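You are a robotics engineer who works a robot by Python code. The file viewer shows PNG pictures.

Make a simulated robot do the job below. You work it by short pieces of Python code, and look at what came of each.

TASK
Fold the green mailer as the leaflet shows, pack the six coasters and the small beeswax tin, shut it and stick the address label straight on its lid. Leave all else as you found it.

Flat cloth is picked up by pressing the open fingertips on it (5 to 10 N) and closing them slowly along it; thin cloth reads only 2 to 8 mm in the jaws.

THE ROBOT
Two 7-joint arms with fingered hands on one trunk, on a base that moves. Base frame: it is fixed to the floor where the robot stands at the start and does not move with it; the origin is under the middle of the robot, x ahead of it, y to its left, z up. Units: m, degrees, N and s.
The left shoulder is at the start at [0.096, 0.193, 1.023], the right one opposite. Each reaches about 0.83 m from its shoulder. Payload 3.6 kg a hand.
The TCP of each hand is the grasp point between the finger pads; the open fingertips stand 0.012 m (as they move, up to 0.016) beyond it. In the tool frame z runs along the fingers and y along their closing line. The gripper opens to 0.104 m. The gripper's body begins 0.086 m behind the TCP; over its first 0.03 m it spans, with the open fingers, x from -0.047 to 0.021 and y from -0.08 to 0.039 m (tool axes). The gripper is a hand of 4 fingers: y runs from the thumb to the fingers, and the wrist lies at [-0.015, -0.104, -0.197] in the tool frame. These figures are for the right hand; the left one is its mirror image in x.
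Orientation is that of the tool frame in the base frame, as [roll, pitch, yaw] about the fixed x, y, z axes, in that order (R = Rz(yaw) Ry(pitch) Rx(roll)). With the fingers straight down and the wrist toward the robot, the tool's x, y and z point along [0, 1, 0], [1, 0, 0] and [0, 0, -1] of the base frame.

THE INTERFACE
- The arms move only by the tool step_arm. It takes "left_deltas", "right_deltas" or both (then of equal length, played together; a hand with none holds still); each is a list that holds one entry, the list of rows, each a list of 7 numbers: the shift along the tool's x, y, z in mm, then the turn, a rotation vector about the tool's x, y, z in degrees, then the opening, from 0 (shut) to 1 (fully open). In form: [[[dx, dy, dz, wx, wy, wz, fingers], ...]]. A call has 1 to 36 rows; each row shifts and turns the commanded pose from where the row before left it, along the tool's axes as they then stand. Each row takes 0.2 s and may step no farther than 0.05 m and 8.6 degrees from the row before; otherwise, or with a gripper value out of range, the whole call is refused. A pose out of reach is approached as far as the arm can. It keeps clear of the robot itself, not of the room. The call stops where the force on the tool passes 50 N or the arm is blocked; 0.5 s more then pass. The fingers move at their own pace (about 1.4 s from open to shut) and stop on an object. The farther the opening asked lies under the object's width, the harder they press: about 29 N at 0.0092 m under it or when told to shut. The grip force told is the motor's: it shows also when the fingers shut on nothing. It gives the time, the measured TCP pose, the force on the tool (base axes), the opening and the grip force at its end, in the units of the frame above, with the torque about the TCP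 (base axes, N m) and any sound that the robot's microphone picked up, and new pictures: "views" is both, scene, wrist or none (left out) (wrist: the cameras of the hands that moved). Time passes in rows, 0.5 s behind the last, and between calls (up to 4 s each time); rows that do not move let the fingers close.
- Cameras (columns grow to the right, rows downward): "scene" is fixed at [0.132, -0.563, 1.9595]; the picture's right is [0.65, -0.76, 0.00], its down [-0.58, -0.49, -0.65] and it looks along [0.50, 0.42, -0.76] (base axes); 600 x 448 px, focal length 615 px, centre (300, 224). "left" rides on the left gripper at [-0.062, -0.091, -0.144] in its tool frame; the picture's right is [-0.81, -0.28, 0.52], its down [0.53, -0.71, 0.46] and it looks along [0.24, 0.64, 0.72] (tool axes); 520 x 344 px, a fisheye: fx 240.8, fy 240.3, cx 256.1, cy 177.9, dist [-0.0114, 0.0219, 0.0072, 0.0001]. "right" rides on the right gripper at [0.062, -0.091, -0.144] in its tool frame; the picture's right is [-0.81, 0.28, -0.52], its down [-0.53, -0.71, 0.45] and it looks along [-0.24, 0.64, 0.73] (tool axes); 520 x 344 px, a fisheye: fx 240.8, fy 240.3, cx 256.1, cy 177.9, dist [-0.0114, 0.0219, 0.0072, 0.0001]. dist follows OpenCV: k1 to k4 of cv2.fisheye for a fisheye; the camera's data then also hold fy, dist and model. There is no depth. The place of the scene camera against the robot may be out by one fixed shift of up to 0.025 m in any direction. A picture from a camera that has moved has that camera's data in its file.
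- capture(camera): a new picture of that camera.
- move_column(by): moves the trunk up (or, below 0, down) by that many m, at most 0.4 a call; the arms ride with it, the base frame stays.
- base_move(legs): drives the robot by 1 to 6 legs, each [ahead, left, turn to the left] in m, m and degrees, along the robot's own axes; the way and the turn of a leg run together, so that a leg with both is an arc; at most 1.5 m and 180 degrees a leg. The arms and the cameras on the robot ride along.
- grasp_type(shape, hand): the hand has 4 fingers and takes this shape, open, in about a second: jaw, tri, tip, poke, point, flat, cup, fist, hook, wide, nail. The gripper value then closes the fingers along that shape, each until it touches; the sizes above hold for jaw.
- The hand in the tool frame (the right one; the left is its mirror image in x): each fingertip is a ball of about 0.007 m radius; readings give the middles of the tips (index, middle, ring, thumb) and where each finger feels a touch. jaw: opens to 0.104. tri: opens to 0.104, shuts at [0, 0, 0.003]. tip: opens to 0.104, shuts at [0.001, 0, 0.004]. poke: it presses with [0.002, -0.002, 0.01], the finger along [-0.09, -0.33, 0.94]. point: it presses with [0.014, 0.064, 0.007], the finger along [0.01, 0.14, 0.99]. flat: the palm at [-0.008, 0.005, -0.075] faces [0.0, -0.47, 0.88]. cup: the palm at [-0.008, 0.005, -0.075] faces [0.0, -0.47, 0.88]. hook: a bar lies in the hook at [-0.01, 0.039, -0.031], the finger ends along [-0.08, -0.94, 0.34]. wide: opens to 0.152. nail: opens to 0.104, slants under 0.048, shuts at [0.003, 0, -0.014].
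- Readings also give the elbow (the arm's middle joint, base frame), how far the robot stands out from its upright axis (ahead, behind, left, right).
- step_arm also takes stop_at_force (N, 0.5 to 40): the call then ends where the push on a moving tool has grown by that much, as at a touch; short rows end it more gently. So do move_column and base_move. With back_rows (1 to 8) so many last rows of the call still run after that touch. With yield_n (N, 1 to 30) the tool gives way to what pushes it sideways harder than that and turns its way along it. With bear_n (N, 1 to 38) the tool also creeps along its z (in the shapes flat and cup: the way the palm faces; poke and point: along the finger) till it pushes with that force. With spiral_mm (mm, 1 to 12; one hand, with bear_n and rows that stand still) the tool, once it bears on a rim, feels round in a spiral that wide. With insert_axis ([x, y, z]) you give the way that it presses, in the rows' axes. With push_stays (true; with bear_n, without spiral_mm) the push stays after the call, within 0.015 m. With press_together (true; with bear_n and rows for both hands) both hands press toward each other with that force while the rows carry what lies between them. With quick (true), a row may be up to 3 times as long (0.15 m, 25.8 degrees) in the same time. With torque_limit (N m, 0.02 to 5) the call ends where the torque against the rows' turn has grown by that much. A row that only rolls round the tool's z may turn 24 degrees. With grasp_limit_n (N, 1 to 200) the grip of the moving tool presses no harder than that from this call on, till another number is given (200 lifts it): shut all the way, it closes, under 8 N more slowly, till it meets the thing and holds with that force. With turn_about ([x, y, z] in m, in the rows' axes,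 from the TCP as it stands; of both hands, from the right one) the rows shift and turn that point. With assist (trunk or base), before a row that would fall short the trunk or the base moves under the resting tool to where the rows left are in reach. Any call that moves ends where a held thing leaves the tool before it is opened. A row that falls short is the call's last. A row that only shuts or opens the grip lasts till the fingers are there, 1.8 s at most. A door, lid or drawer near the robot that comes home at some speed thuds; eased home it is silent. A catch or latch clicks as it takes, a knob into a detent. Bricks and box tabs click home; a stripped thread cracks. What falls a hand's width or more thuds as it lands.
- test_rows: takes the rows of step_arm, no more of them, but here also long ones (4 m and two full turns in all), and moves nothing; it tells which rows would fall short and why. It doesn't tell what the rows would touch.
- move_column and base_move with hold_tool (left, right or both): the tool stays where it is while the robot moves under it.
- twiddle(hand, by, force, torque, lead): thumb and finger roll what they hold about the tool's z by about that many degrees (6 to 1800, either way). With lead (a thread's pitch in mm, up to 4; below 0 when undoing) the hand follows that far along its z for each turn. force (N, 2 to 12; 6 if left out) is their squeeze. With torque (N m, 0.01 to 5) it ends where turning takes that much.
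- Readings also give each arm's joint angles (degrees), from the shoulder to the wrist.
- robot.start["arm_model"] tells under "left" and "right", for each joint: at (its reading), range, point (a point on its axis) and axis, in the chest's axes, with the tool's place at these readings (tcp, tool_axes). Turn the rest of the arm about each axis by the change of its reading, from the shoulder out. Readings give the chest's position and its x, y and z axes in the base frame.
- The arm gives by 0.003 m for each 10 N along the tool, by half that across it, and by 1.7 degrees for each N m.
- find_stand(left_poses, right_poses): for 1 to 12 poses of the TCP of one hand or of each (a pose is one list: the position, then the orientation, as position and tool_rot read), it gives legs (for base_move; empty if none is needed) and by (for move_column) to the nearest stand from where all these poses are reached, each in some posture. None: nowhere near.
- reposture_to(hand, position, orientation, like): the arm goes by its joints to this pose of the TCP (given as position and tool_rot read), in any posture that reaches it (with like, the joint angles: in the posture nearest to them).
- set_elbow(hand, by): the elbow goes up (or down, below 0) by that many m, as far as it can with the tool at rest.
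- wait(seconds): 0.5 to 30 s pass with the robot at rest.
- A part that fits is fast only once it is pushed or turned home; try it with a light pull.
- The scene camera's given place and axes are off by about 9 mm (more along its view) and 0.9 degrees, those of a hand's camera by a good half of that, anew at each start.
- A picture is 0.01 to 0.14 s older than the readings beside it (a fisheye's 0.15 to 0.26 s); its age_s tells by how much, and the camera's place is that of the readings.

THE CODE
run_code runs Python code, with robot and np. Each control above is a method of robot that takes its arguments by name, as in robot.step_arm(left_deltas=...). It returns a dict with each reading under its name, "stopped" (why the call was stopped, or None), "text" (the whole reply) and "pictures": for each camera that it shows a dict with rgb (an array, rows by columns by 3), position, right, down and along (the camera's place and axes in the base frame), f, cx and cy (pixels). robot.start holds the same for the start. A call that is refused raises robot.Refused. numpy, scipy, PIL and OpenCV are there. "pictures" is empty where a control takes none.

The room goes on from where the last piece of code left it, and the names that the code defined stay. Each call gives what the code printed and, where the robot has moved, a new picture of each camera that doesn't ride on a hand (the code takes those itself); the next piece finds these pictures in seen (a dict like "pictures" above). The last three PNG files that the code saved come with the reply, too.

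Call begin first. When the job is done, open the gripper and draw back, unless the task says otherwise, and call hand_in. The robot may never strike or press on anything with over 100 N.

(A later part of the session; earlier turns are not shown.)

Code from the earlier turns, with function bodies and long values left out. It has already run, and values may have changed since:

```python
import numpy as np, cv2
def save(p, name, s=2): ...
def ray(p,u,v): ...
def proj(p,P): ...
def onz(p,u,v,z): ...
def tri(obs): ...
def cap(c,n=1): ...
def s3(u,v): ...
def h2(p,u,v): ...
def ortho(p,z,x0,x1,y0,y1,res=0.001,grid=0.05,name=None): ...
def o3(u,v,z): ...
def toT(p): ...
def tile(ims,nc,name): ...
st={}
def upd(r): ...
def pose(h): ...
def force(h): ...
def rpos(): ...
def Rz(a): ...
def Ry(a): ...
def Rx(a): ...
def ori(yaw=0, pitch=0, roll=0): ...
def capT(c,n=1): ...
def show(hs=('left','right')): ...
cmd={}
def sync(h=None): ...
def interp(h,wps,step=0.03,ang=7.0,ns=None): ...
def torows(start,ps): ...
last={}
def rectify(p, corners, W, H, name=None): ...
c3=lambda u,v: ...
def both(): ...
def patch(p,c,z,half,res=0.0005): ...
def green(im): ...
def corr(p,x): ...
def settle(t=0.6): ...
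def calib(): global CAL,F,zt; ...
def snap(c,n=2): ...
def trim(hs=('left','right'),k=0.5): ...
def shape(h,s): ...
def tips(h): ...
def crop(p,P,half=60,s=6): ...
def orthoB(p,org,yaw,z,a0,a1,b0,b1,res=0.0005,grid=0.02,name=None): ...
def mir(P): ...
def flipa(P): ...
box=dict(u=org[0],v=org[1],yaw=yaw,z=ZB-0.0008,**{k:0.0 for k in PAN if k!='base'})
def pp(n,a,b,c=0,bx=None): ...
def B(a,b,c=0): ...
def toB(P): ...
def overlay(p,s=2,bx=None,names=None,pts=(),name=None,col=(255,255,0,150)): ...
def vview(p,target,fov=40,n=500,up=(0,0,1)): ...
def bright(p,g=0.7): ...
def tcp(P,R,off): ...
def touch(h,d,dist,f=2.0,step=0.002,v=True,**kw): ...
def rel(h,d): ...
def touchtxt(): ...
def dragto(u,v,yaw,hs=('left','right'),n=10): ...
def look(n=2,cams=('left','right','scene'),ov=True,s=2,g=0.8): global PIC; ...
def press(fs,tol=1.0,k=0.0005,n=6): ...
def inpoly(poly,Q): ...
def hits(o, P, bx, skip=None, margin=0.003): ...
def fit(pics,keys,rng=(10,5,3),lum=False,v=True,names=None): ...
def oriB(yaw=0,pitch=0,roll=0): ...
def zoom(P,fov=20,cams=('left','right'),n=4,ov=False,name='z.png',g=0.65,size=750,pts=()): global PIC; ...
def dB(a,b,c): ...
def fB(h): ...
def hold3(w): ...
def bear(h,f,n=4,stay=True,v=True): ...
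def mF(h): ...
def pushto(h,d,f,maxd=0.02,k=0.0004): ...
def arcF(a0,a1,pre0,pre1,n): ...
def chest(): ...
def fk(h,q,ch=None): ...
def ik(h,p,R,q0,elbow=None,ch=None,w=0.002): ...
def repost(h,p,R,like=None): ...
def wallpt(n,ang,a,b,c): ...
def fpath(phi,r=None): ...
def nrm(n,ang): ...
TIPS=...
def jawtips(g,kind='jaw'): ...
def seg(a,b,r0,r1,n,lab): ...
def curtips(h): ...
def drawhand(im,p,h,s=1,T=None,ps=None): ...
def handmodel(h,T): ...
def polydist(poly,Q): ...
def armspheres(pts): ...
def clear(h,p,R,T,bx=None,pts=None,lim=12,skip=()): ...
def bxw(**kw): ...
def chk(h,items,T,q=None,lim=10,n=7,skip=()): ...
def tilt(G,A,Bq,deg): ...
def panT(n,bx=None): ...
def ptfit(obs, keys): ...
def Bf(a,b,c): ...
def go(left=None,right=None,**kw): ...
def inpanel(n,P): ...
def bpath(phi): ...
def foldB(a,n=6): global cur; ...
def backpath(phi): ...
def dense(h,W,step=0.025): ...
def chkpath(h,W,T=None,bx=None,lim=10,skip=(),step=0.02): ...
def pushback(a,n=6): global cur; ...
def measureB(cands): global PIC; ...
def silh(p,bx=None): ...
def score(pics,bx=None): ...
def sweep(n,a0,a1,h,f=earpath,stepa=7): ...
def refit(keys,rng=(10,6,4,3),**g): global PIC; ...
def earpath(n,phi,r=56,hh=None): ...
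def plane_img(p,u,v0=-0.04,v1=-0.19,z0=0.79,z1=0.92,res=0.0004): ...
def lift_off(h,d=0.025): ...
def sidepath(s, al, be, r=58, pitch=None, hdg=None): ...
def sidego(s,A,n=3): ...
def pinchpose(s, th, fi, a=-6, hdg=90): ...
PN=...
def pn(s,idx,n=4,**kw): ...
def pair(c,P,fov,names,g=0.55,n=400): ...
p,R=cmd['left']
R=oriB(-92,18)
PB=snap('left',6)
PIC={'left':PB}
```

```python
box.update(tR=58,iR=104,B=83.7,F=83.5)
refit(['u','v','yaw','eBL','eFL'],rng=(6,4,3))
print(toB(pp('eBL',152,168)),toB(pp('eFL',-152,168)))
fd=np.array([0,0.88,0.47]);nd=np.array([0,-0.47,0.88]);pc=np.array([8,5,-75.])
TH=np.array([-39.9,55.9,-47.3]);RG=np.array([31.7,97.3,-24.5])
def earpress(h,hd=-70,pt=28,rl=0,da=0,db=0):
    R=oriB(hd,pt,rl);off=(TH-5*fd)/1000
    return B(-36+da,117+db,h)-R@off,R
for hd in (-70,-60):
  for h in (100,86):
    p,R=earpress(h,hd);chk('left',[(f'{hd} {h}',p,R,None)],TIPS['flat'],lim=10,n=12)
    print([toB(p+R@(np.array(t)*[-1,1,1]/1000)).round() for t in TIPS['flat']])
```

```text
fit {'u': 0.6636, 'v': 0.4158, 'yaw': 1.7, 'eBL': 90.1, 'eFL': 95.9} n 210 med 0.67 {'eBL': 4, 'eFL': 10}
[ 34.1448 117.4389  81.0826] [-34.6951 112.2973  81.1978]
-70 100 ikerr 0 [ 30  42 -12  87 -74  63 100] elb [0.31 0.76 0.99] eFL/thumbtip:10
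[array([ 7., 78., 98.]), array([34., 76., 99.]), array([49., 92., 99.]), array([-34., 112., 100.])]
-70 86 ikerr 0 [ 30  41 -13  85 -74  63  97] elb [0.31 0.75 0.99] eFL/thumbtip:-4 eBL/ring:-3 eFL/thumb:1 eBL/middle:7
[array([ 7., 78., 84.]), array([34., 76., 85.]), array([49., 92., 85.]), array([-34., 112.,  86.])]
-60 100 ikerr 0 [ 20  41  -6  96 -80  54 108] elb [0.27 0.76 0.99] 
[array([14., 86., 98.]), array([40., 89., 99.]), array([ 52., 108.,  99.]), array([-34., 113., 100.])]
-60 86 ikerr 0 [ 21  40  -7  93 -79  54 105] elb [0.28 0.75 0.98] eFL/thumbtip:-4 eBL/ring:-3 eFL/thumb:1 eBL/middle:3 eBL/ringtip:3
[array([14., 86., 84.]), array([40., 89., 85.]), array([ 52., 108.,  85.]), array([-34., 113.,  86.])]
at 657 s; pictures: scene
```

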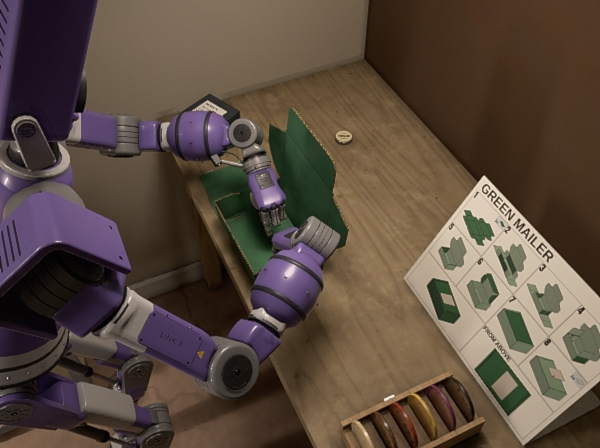

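```python
box.update(eFL=88)
go(left=[(B(3,10,120),oriB(-88,15)),(B(-15,110,135),oriB(-75,22))],step=0.025,v=False)
shape('left','flat')
p,R=earpress(104,-68,db=-3)
go(left=[(p+dB(0,0,25),R),(p,R)],step=0.02)
trim(['left'])
print([toB(t).round(1) for t in tips('left')])
refit(['u','v','yaw','eBL','eFL','B','F'],rng=(6,4,3))
overlay(bright(PIC['left'],0.7),2,name='left.png');pair('right',B(0,117,70),35,['F','B','eFL','eBL']).save('a.png')
overlay(vview(bright(PIC['scene'],0.7),B(0,100,60),18,400),2,names=['F','B','eFL','eBL'],name='scene.png');
```

```text
left p [0.6521 0.5664 0.8367] z [ 0.19 -0.43 -0.88] y [ 0.35 -0.81  0.48] F [ 0.2  0.2 -0.1] w 0.0001 gf 0.0 elb [0.31 0.77 1.  ] q [ 29  45 -14  90 -71  58 101]
  err left [ 0.3698  1.445  -0.2839] 0.5
[array([ 9.4, 79.5, 98.6]), array([ 34.2,  76.8, 102.3]), array([ 51.2,  94.7, 102.7]), array([-34.5, 111. , 104.4])]
fit {'u': 0.6616, 'v': 0.4137, 'yaw': 1.7, 'eBL': 95.9, 'eFL': 80.9, 'B': 84.2, 'F': 87.4} n 300 med 0.74 {'eBL': 13, 'eFL': 14, 'B': 4, 'F': 50}
at 663 s; pictures: scene, left.png, a.png, scene.png
```

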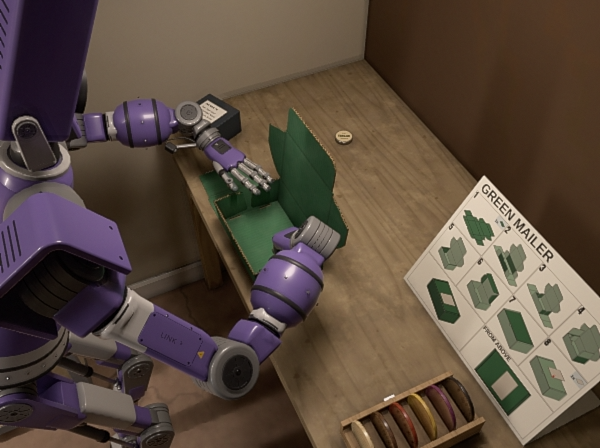

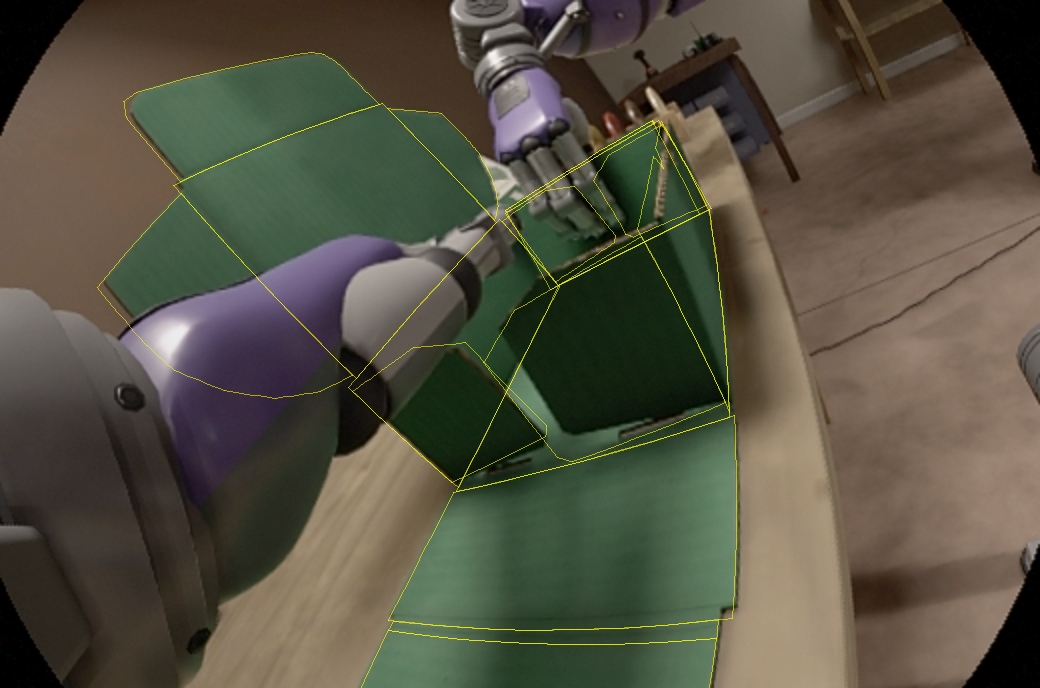

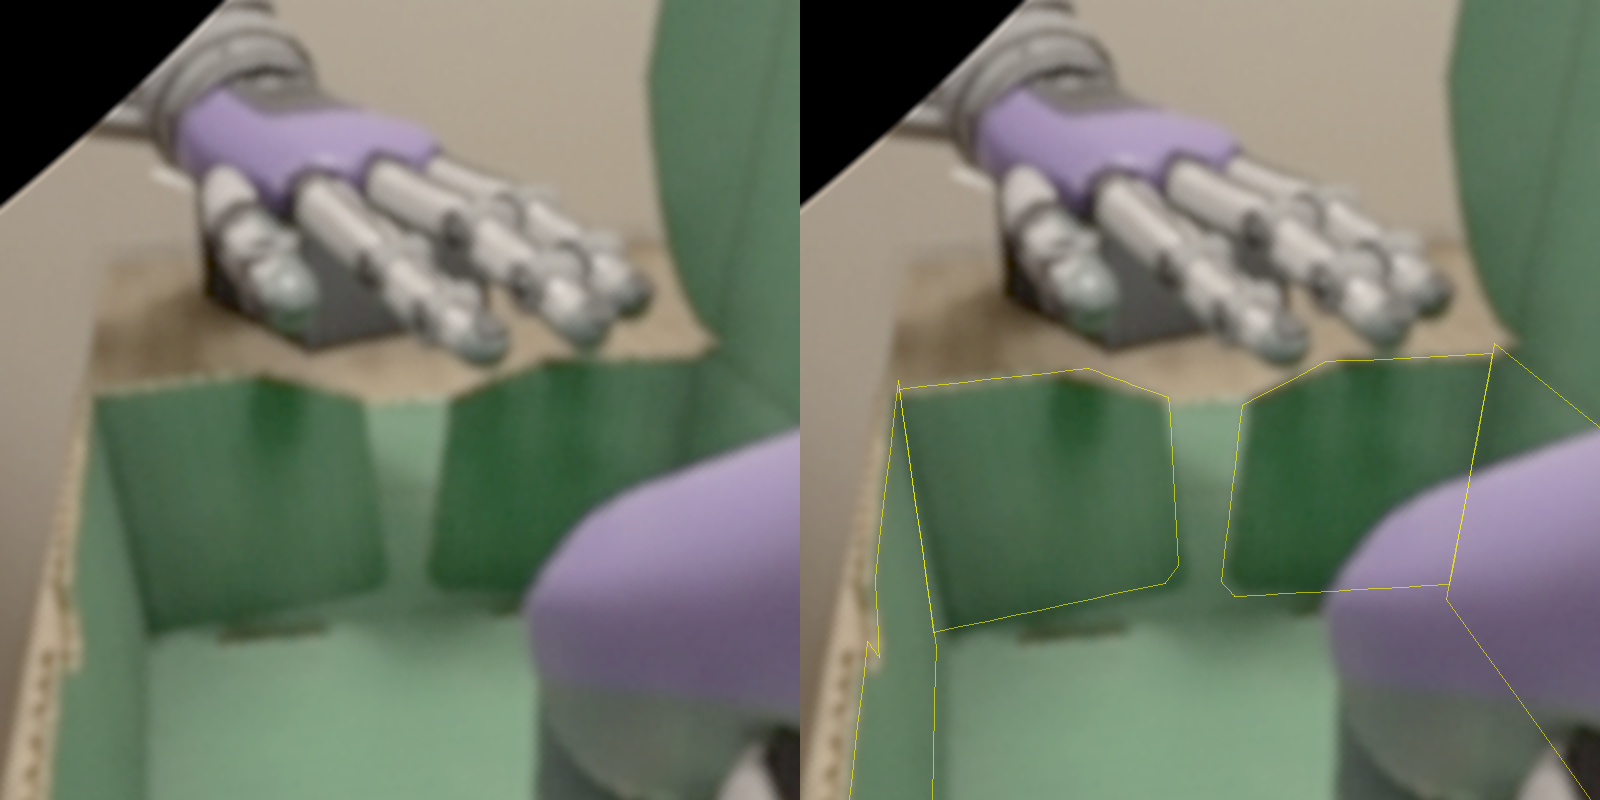

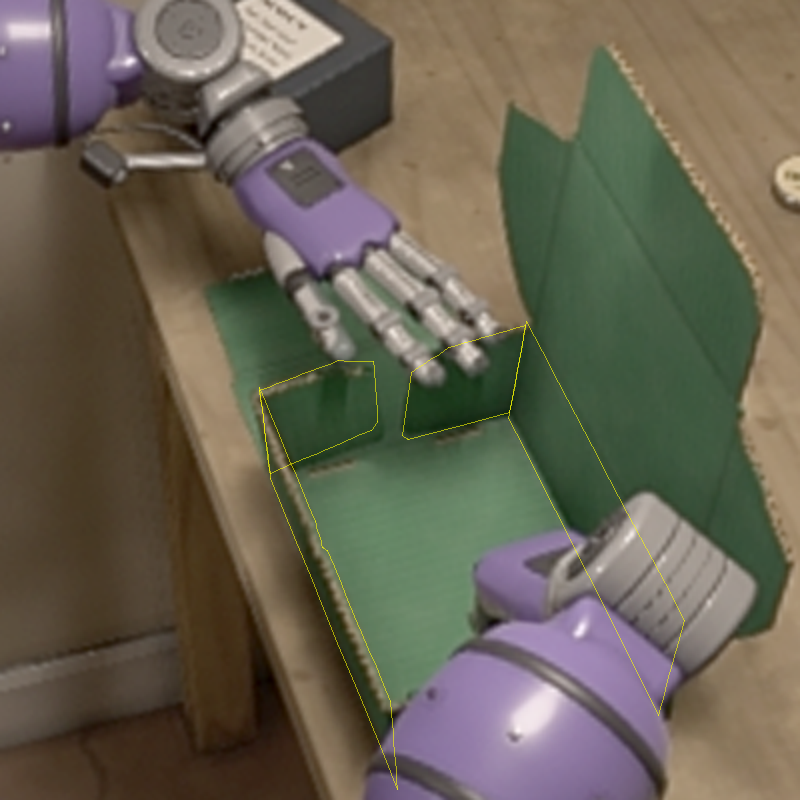

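```python
box.update(F=82.7,eFL=91,eBL=91,B=83.8)
go(right=[(None,None,0.27,3),(None,None,None,3)],v=False);print(mF('right').round(1),st['right_gripper_width'],st['right_finger_force'])
def ltouch(h='left'):
    r=last['r'].get(h+'_touch')
    if r is None: return None
    p,R=pose(h);return r
for h in (94,88,85,82):
    p,R=earpress(h,-68,32,0,da=-4,db=-6)
    go(left=[(p,R,None,2),(None,None,None,3)],v=False,stop_at_force=15);print(h,mF('left').round(1),mF('right').round(1),touchtxt(),[toB(t).round(1)[2] for t in tips('left')])
settle();PIC={c:snap(c) for c in('left','right')}
pair('right',B(0,117,70),30,['F','B','eFL','eBL']).save('a.png');overlay(bright(PIC['left'],0.7),2,name='left.png');
```

```text
[0.  0.7 1.3] 0.0297 0.0
94 [-0.5  0.1 -0.3] [-0.   0.2  0.4] ['right_touch: [-, [-0.0102, 0.0141, 0.006], [-0.0268, 0.0122, 0.0018], [-0.0002, -0.0094, 0.0022]]'] [np.float64(91.4), np.float64(95.8), np.float64(95.4), np.float64(94.6)]
88 [-0.4  0.1  0.2] [-0.1  0.6  0.5] ['right_touch: [-, [-0.0104, 0.014, 0.0056], [-0.0275, 0.0132, 0.0019], [0.0004, -0.0116, 0.0012]]'] [np.float64(86.0), np.float64(90.4), np.float64(90.0), np.float64(88.9)]
85 [0.1 0.4 2.2] [0.2 0.7 0.3] ['left_touch: [-, -, -, [-0.0353, 0.0425, -0.0478]]', 'right_touch: [-, [-0.0095, 0.0141, 0.0065], [-0.0271, 0.013, 0.0033], [0.0001, -0.0114, 0.0023]]'] [np.float64(84.5), np.float64(88.7), np.float64(88.2), np.float64(87.5)]
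82 [ 1.6 -0.   4.6] [0.1 0.4 0.3] ['left_touch: [-, -, -, [-0.0361, 0.0428, -0.0482]]', 'right_touch: [-, [-0.0098, 0.0142, 0.0065], [-0.0276, 0.0138, 0.002], [0.0, -0.0112, 0.0016]]'] [np.float64(81.5), np.float64(85.8), np.float64(85.2), np.float64(85.0)]
at 672 s; pictures: scene, a.png, left.png
```

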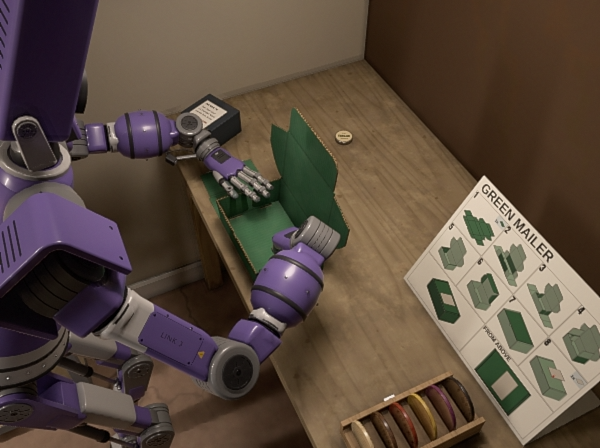

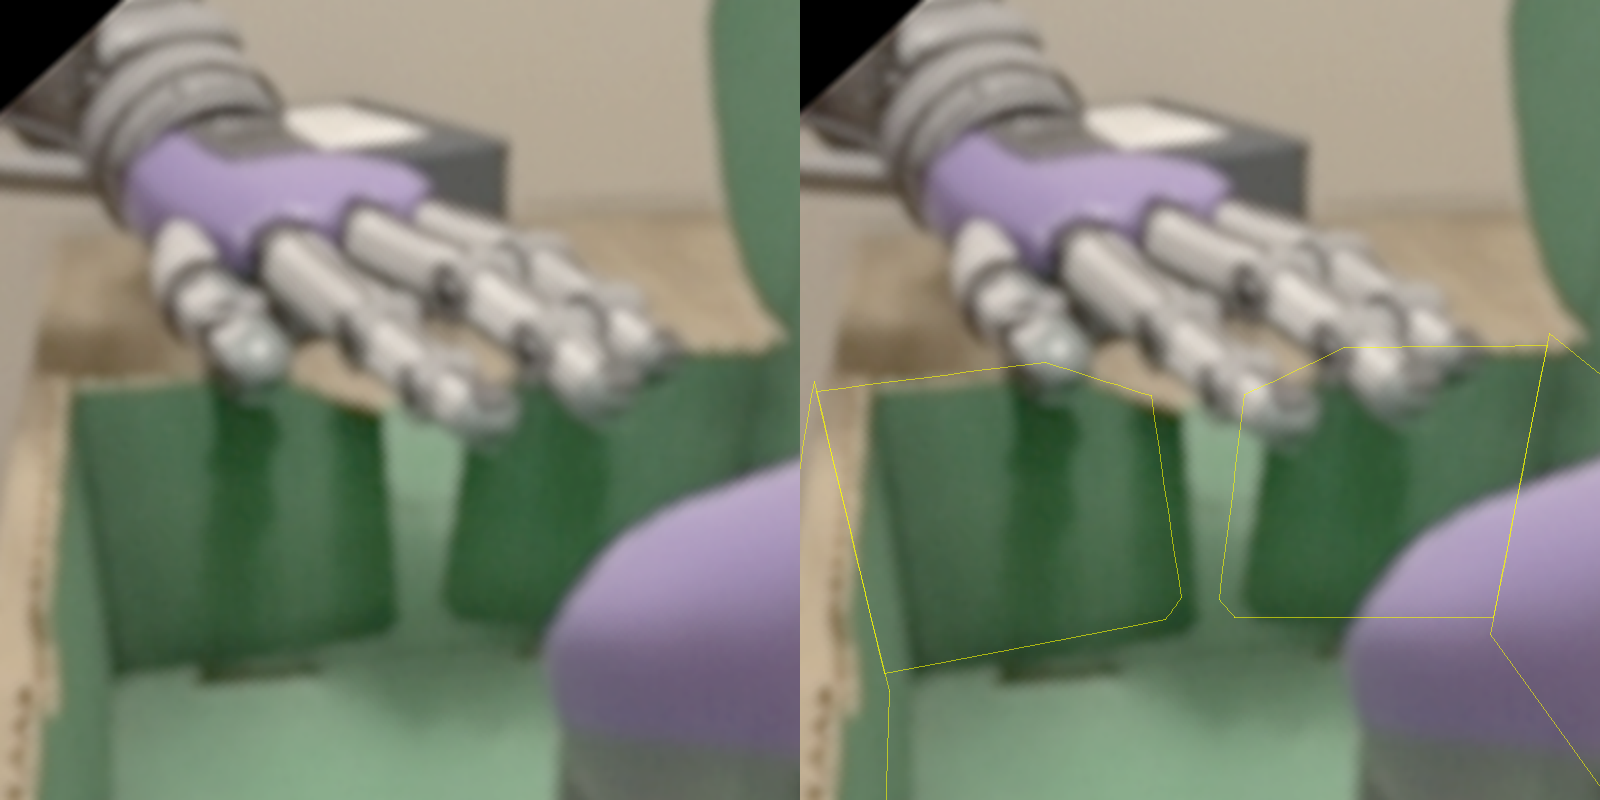

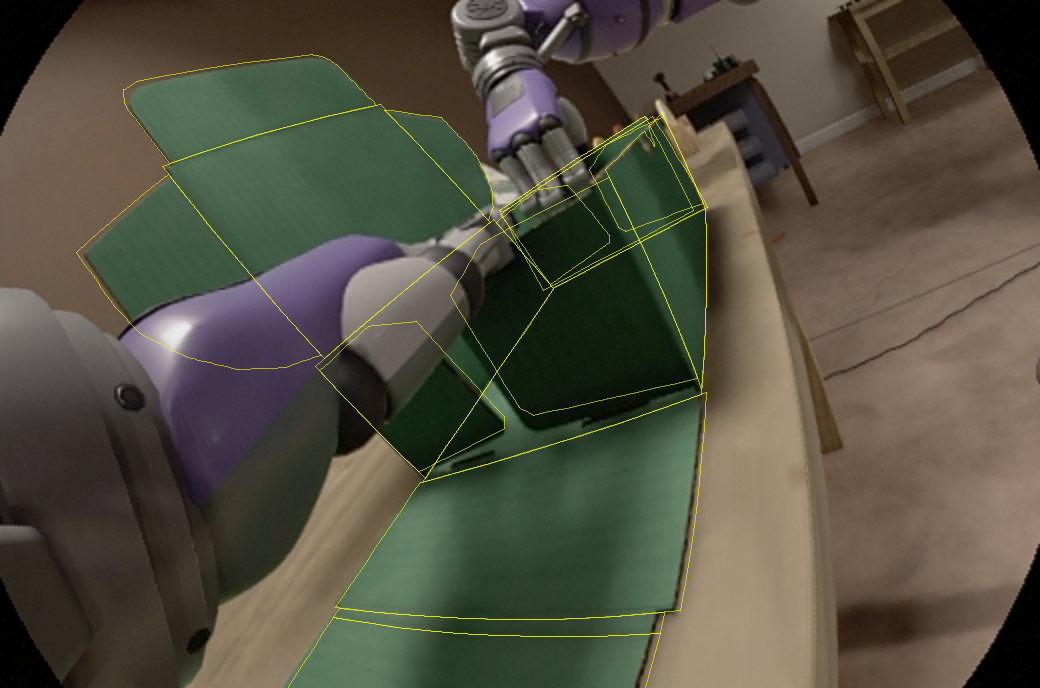

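```python
def ep(h,rl,da,db=-6,pt=32):
    p,R=earpress(h,-68,pt,rl,da=da,db=db)
    go(left=[(p,R,None,2),(None,None,None,3)],v=False,stop_at_force=20);print(h,rl,da,mF('left').round(1),mF('right').round(1),touchtxt()[0],[float(toB(t).round(1)[2]) for t in tips('left')])
ep(82,-4,-4);ep(80,-4,-1);ep(78,-4,1)
settle();PIC={c:snap(c) for c in('left','right')}
pair('right',B(0,117,70),30,['F','B','eFL','eBL']).save('a.png');overlay(bright(PIC['left'],0.7),2,name='left.png');
```

```text
82 -4 -4 [1.6 0.3 4.3] [0.2 0.4 0.3] left_touch: [-, -, -, [-0.0368, 0.0415, -0.0492]] [82.5, 85.3, 83.2, 86.9]
80 -4 -1 [2.1 0.2 5.2] [-0.1  0.7 -0.2] left_touch: [-, -, -, [-0.0358, 0.042, -0.0486]] [78.7, 81.5, 79.3, 82.9]
78 -4 1 [1.1 0.6 7.4] [0.4 0.7 0.4] left_touch: [-, -, [0.0315, 0.0715, -0.0401], [-0.0354, 0.0407, -0.0494]] [79.4, 80.9, 82.0, 82.5]
at 677 s; pictures: scene, a.png, left.png
```

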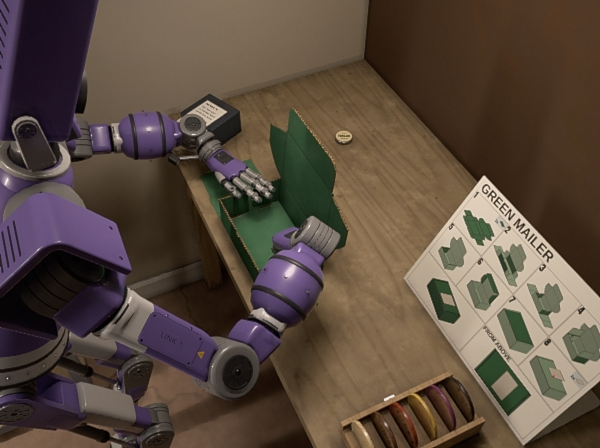

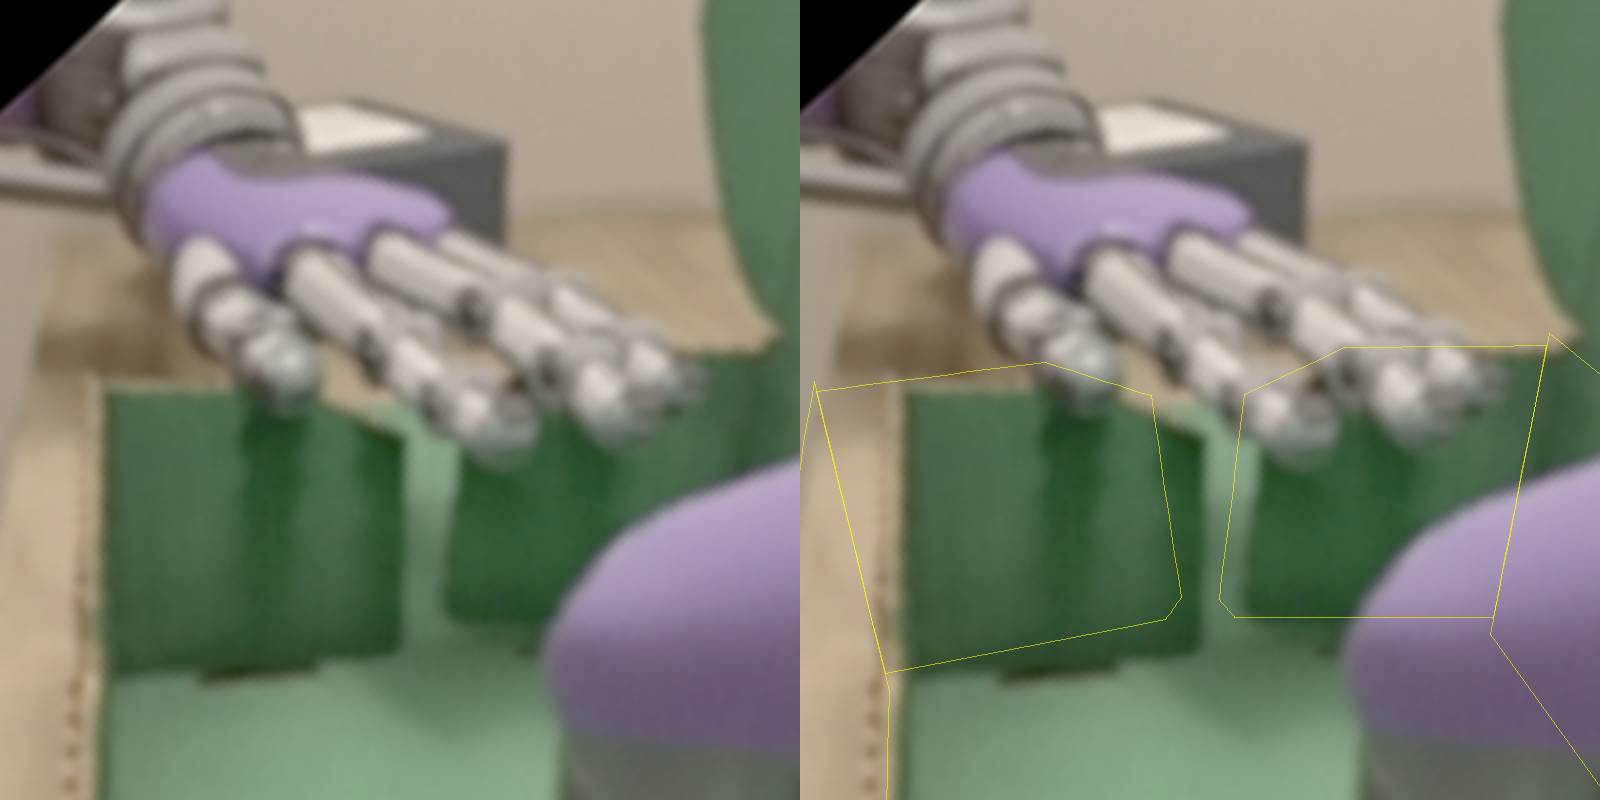

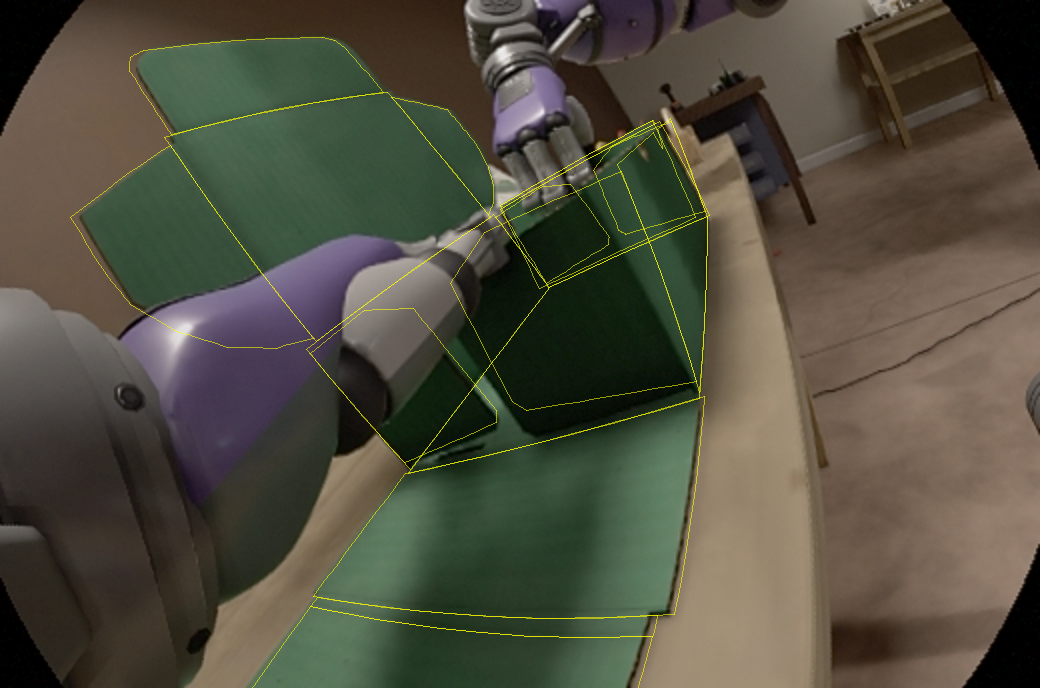

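```python
ep(78,-7,0);ep(77.5,-10,-2)
refit(['u','v','yaw','B'],rng=(6,4,3),F=89,B=87)
pair('right',B(0,117,70),30,['F','B','eFL','eBL']).save('a.png');overlay(bright(PIC['left'],0.7),2,name='left.png');
```

```text
78 -7 0 [-1.2  0.3  7.7] [0.5 0.2 0.6] left_touch: [-, -, [0.0329, 0.0731, -0.0419], [-0.0319, 0.0431, -0.0489]] [79.2, 79.3, 78.9, 83.4]
77.5 -10 -2 [-1.9  0.2 10.5] [0.5 0.5 0.1] left_touch: [-, -, [0.034, 0.0722, -0.0426], [-0.0322, 0.0419, -0.0492]] [79.0, 78.3, 75.0, 84.5]
fit {'u': 0.6638, 'v': 0.4136, 'yaw': 1.2, 'B': 90.1} n 304 med 0.57 {'B': 13}
at 680 s; pictures: scene, a.png, left.png
```

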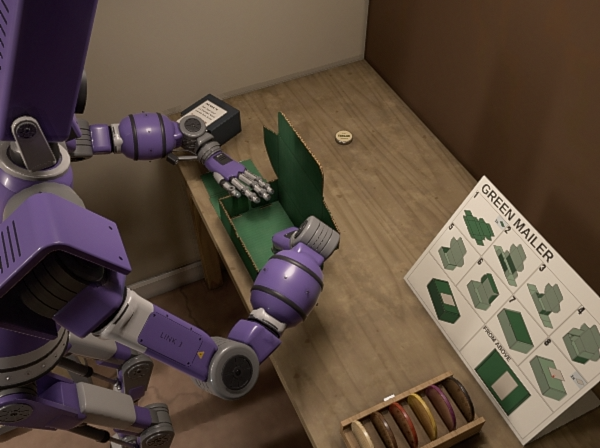

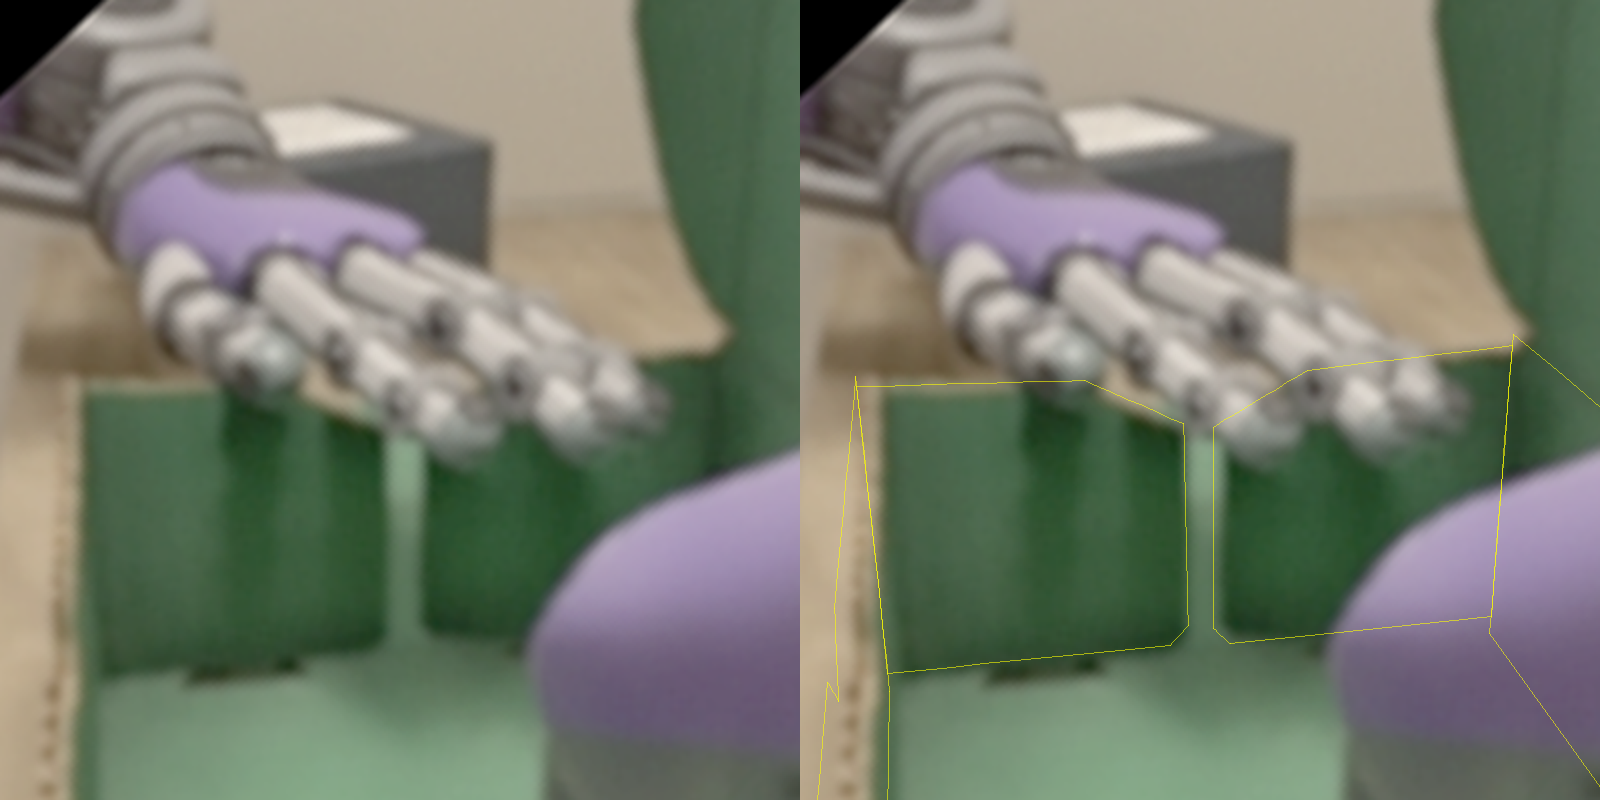

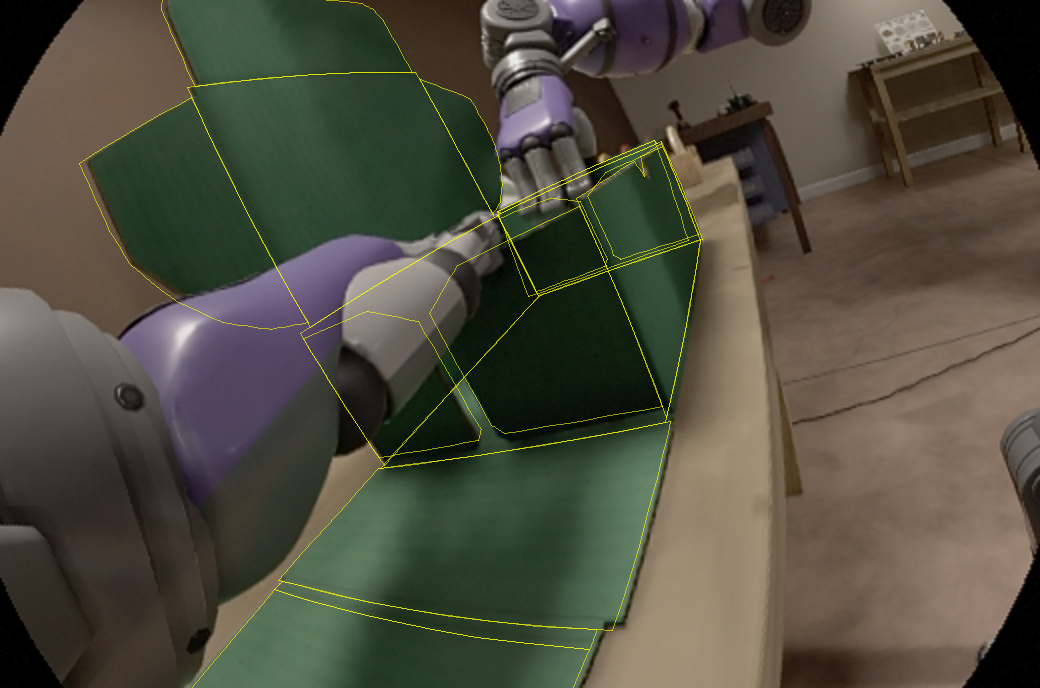

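```python
print([toB(t).round(1) for t in tips('right')])
PN[7]=((-8,37),(23,35),(90,168));PN[8]=((-8,35),(15,34),(90,177))
pn(-1,[7],stop_at_force=14);print(mF('left').round(1))
pn(-1,[8],stop_at_force=14);print(mF('left').round(1))
print([toB(t).round(1) for t in tips('right')]);print([l for l in last['r']['text'].split('\n') if 'ound' in l or 'lick' in l])
```

```text
[array([-11.7, -89.1,  36. ]), array([  5.7, -90.6,  36.8]), array([ 20.7, -91.2,  41. ]), array([  -4.2, -128.7,   38.4])]
(90, 168) [-0.4 -1.3  0.3] w 0.0149 gf 1.5 ['left_touch: [-, -, [0.0334, 0.0693, -0.0403], [-0.0306, 0.0424, -0.047]]', 'right_touch: [[0.0057, 0.0091, 0.0049], [-0.0111, 0.0089, 0.0049], -, [-0.0001, -0.0038, 0.0021]]'] None
[-0.8  0.2 11.6]
(90, 177) [-0.3  3.1  0.6] w 0.0114 gf 11.1 ['left_touch: [-, -, [0.0331, 0.0711, -0.0437], [-0.0328, 0.043, -0.049]]', 'right_touch: [[0.006, 0.0088, 0.0037], [-0.0109, 0.0079, 0.0032], [-0.0273, 0.0078, -0.0004], [0.0007, -0.0003, 0.0017]]'] None
[1.3 0.2 8.9]
[array([ -11.4, -102.9,   35.1]), array([   5.5, -103.4,   33.9]), array([  21.3, -101.7,   38.2]), array([  -6.3, -121.8,   38.4])]
[]
at 685 s; pictures: scene
```

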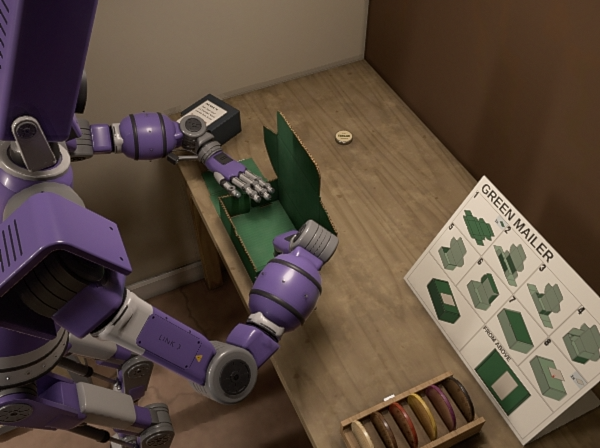

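```python
print(st['right_fingertips'],toB(pose('right')[0]))
refit(['u','v','yaw','B','sR'],rng=(8,6,4,3),tR=85,iR=90)
pair('right',B(-40,-118,50),50,['sR','tR','iR','F','eFR','base']).save('a.png');overlay(bright(PIC['right'],0.7),2,name='right.png');
print([toB(t).round(1) for t in tips('right')])
```

```text
[[0.0055, 0.0131, 0.003], [-0.0114, 0.0127, 0.0042], [-0.0272, 0.0142, -0.0002], [0.0004, -0.0059, 0.0006]] [  -5.9368 -115.9056   38.7   ]
fit {'u': 0.6633, 'v': 0.415, 'yaw': 0.4, 'B': 90.7, 'sR': 85.3} n 303 med 0.54 {'B': 13, 'sR': 14}
[array([  -8.8, -104.2,   33.9]), array([   7.3, -104.7,   34. ]), array([  23.1, -102.8,   38.3]), array([  -4.3, -123.3,   38.5])]
at 685 s; pictures: scene, a.png, right.png
```

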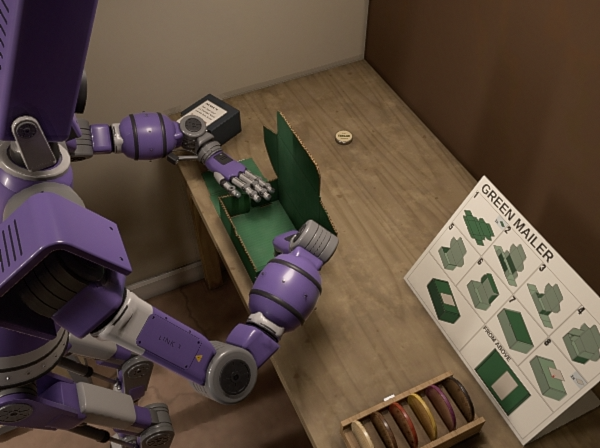

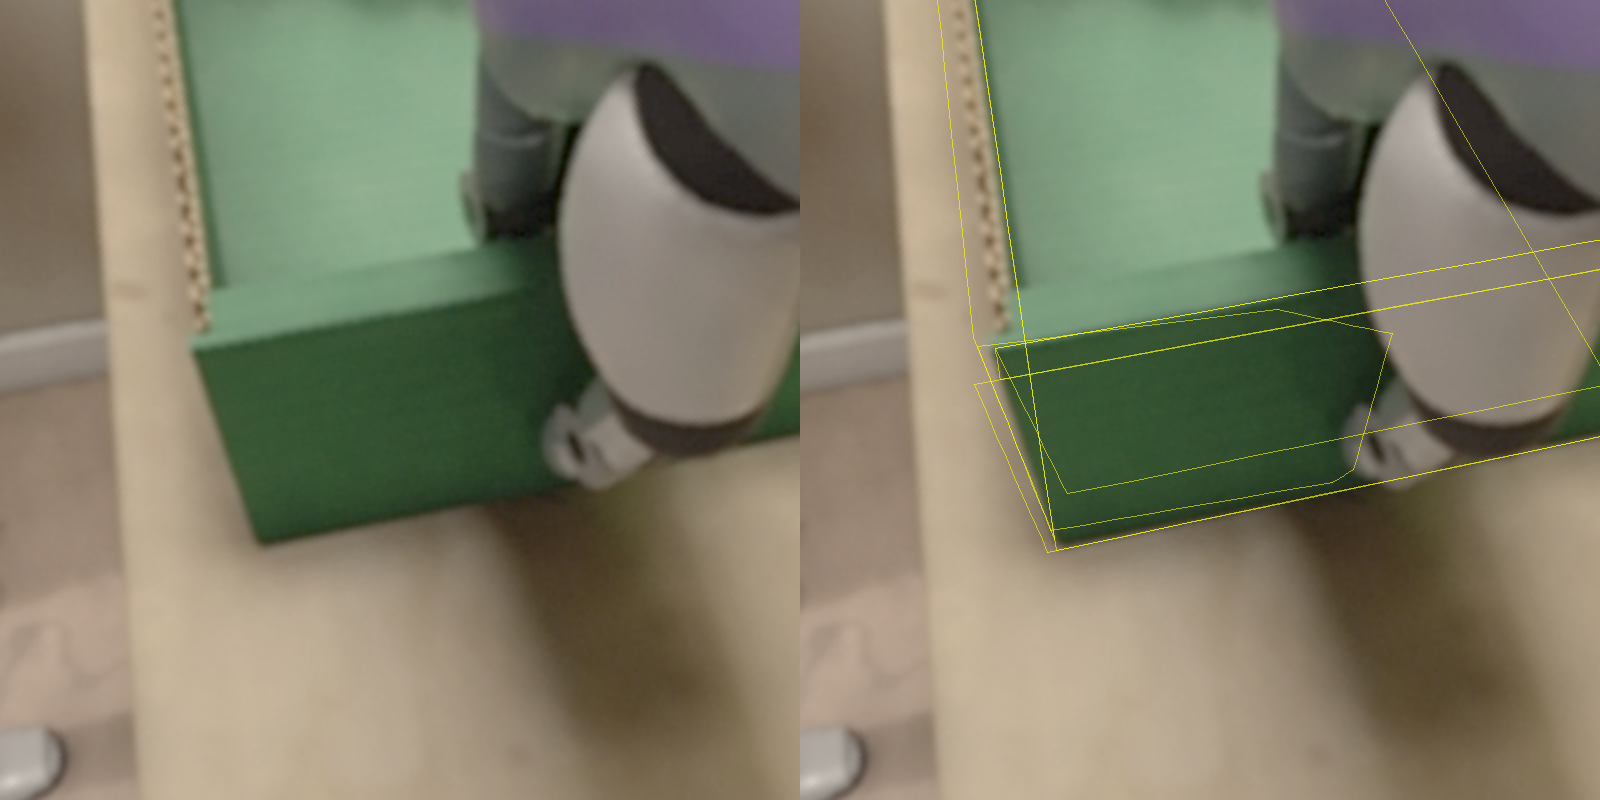

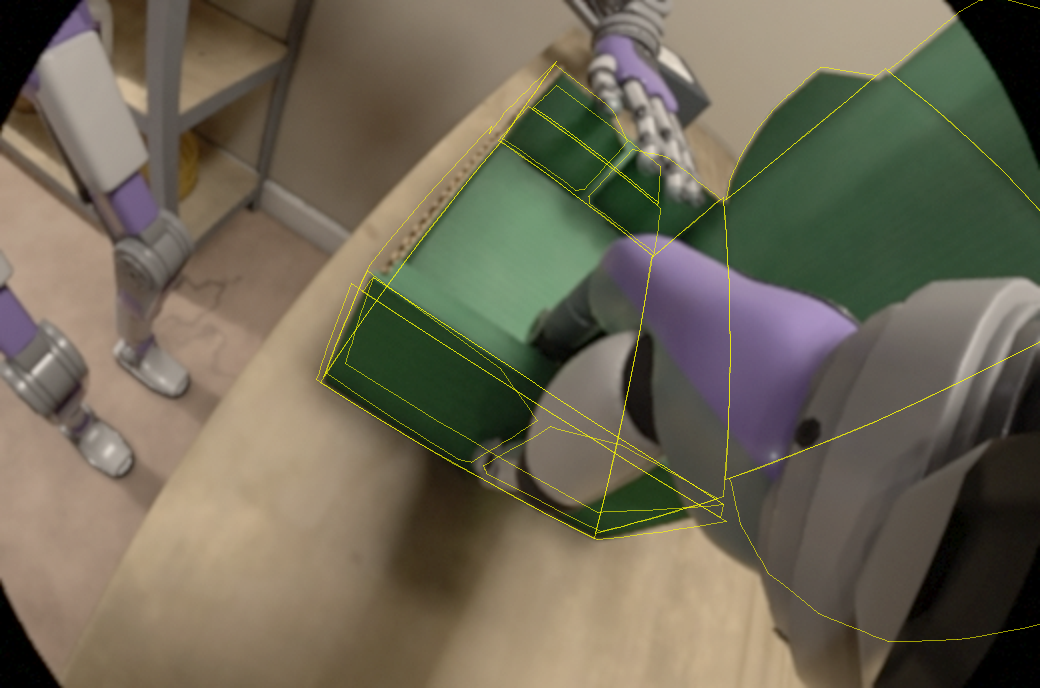

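```python
box.update(sR=90,v=box['v']+0.002,u=box['u']+0.0015)
r=go(right=[(cmd['right'][0]+dB(0,1.5,0),None,0.0,3),(None,None,None,4)],v=False);print(r['text'])
```

```text
time: 687.0
left_position: [0.811, 0.2366, 0.8082]
left_tool_rot: [147.1, 9.4, -1.0]
left_wrist_force: [1.6, -0.8, 8.3]
left_mean force: [0.63, -0.14, 9.66]
left_ft_torque: [-0.22, -0.11, 0.04]
left_gripper_width: 0.0959
left_finger_force: 0.0
left_shape: flat
left_fingertips: [[-0.0117, 0.0963, -0.0252], [0.0109, 0.1056, -0.0186], [0.0329, 0.0953, -0.022], [-0.0347, 0.0589, -0.0481]]
left_touch: [-, -, [0.0338, 0.0698, -0.0449], [-0.0329, 0.0435, -0.0493]]
left_joint angles: [30.0, 40.4, -15.9, 80.3, -65.5, 62.5, 98.3]
left_elbow: [0.5969, 0.5534, 0.9864]
right_position: [0.7245, -0.0032, 0.8396]
right_tool_rot: [-177.4, -0.2, 156.6]
right_wrist_force: [-0.9, 2.5, -0.6]
right_mean force: [-0.28, 2.13, 0.05]
right_ft_torque: [0.05, -0.02, 0.13]
right_gripper_width: 0.0094
right_finger_force: 29.3
right_shape: jaw
right_fingertips: [[0.0035, 0.012, 0.0021], [-0.0123, 0.0133, 0.0041], [-0.0267, 0.0135, -0.0001], [0.0004, -0.0059, 0.0006]]
right_touch: [[0.0043, 0.0086, 0.0037], [-0.0127, 0.0081, 0.0045], [-0.0263, 0.0085, 0.0007], [0.0001, -0.001, 0.0006]]
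right_joint angles: [56.0, 25.3, -37.7, 91.4, 67.6, -83.4, -54.0]
right_elbow: [0.4184, -0.1331, 0.995]
right joints allow a turn about the tool's z of: [170.0, -140.0]
trunk travel left (down, up): [-0.453, 0.083]
robot x, y, heading: [0.3294, 0.2434, -24.5]
stands out: [0.528, 0.26, 0.472, 0.387]
chest position: [0.3671, 0.2301, 1.2321]
chest axes: [[0.8398, -0.3808, -0.3869], [0.413, 0.9107, 0.0], [0.3523, -0.1598, 0.9221]]
at 687 s; pictures: scene
```

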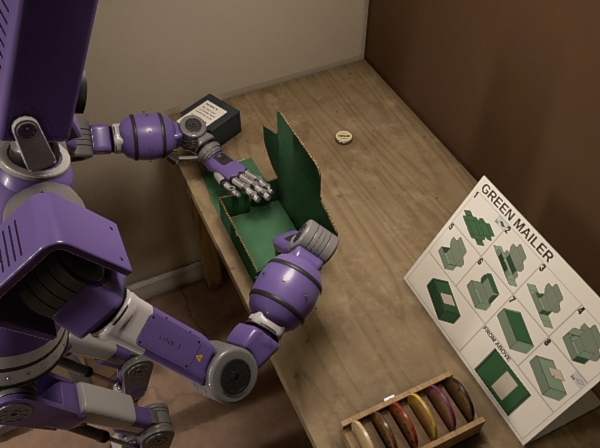

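```python
p0=cmd['right'][0].copy()
for g,db in ((0.14,2),(0.2,5),(0.28,9)):
    r=go(right=[(p0+dB(0,db,0),None,g,3),(None,None,None,3)],v=False)
    print(g,mF('right').round(1),st['right_gripper_width'],st['right_finger_force'],r.get('right_touch'),[toB(t).round(1) for t in tips('right')])
settle();PIC={c:snap(c,3) for c in('left','right')}
pair('right',B(-40,-118,50),50,['sR','tR','iR','F','eFR','base']).save('a.png');overlay(bright(PIC['left'],0.6),2,names=[],name='left.png');
```

```text
0.14 [-0.2 -0.   0.2] 0.0152 0.0 [None, [-0.011, 0.0087, 0.0044], [-0.0272, 0.0077, 0.0007], None] [array([ -12. , -100.7,   32.3]), array([   4.9, -102.3,   32.4]), array([  22.2, -101.9,   36.6]), array([  -5.6, -127.9,   35.9])]
0.2 [0.  0.9 0.6] 0.0211 0.0 [[0.0069, 0.012, 0.0055], [-0.0111, 0.0116, 0.0053], None, None] [array([-12.2, -96.8,  32.9]), array([  6.1, -97.3,  32.6]), array([ 22.3, -95.8,  37. ]), array([  -5.2, -132.4,   35.6])]
0.28 [0.4 0.5 0.2] 0.0285 0.0 None [array([-12.4, -89.2,  33.1]), array([  6.1, -88.9,  33.2]), array([ 21.6, -88.8,  37.1]), array([  -4.9, -133.4,   35.4])]
at 693 s; pictures: scene, a.png, left.png
```

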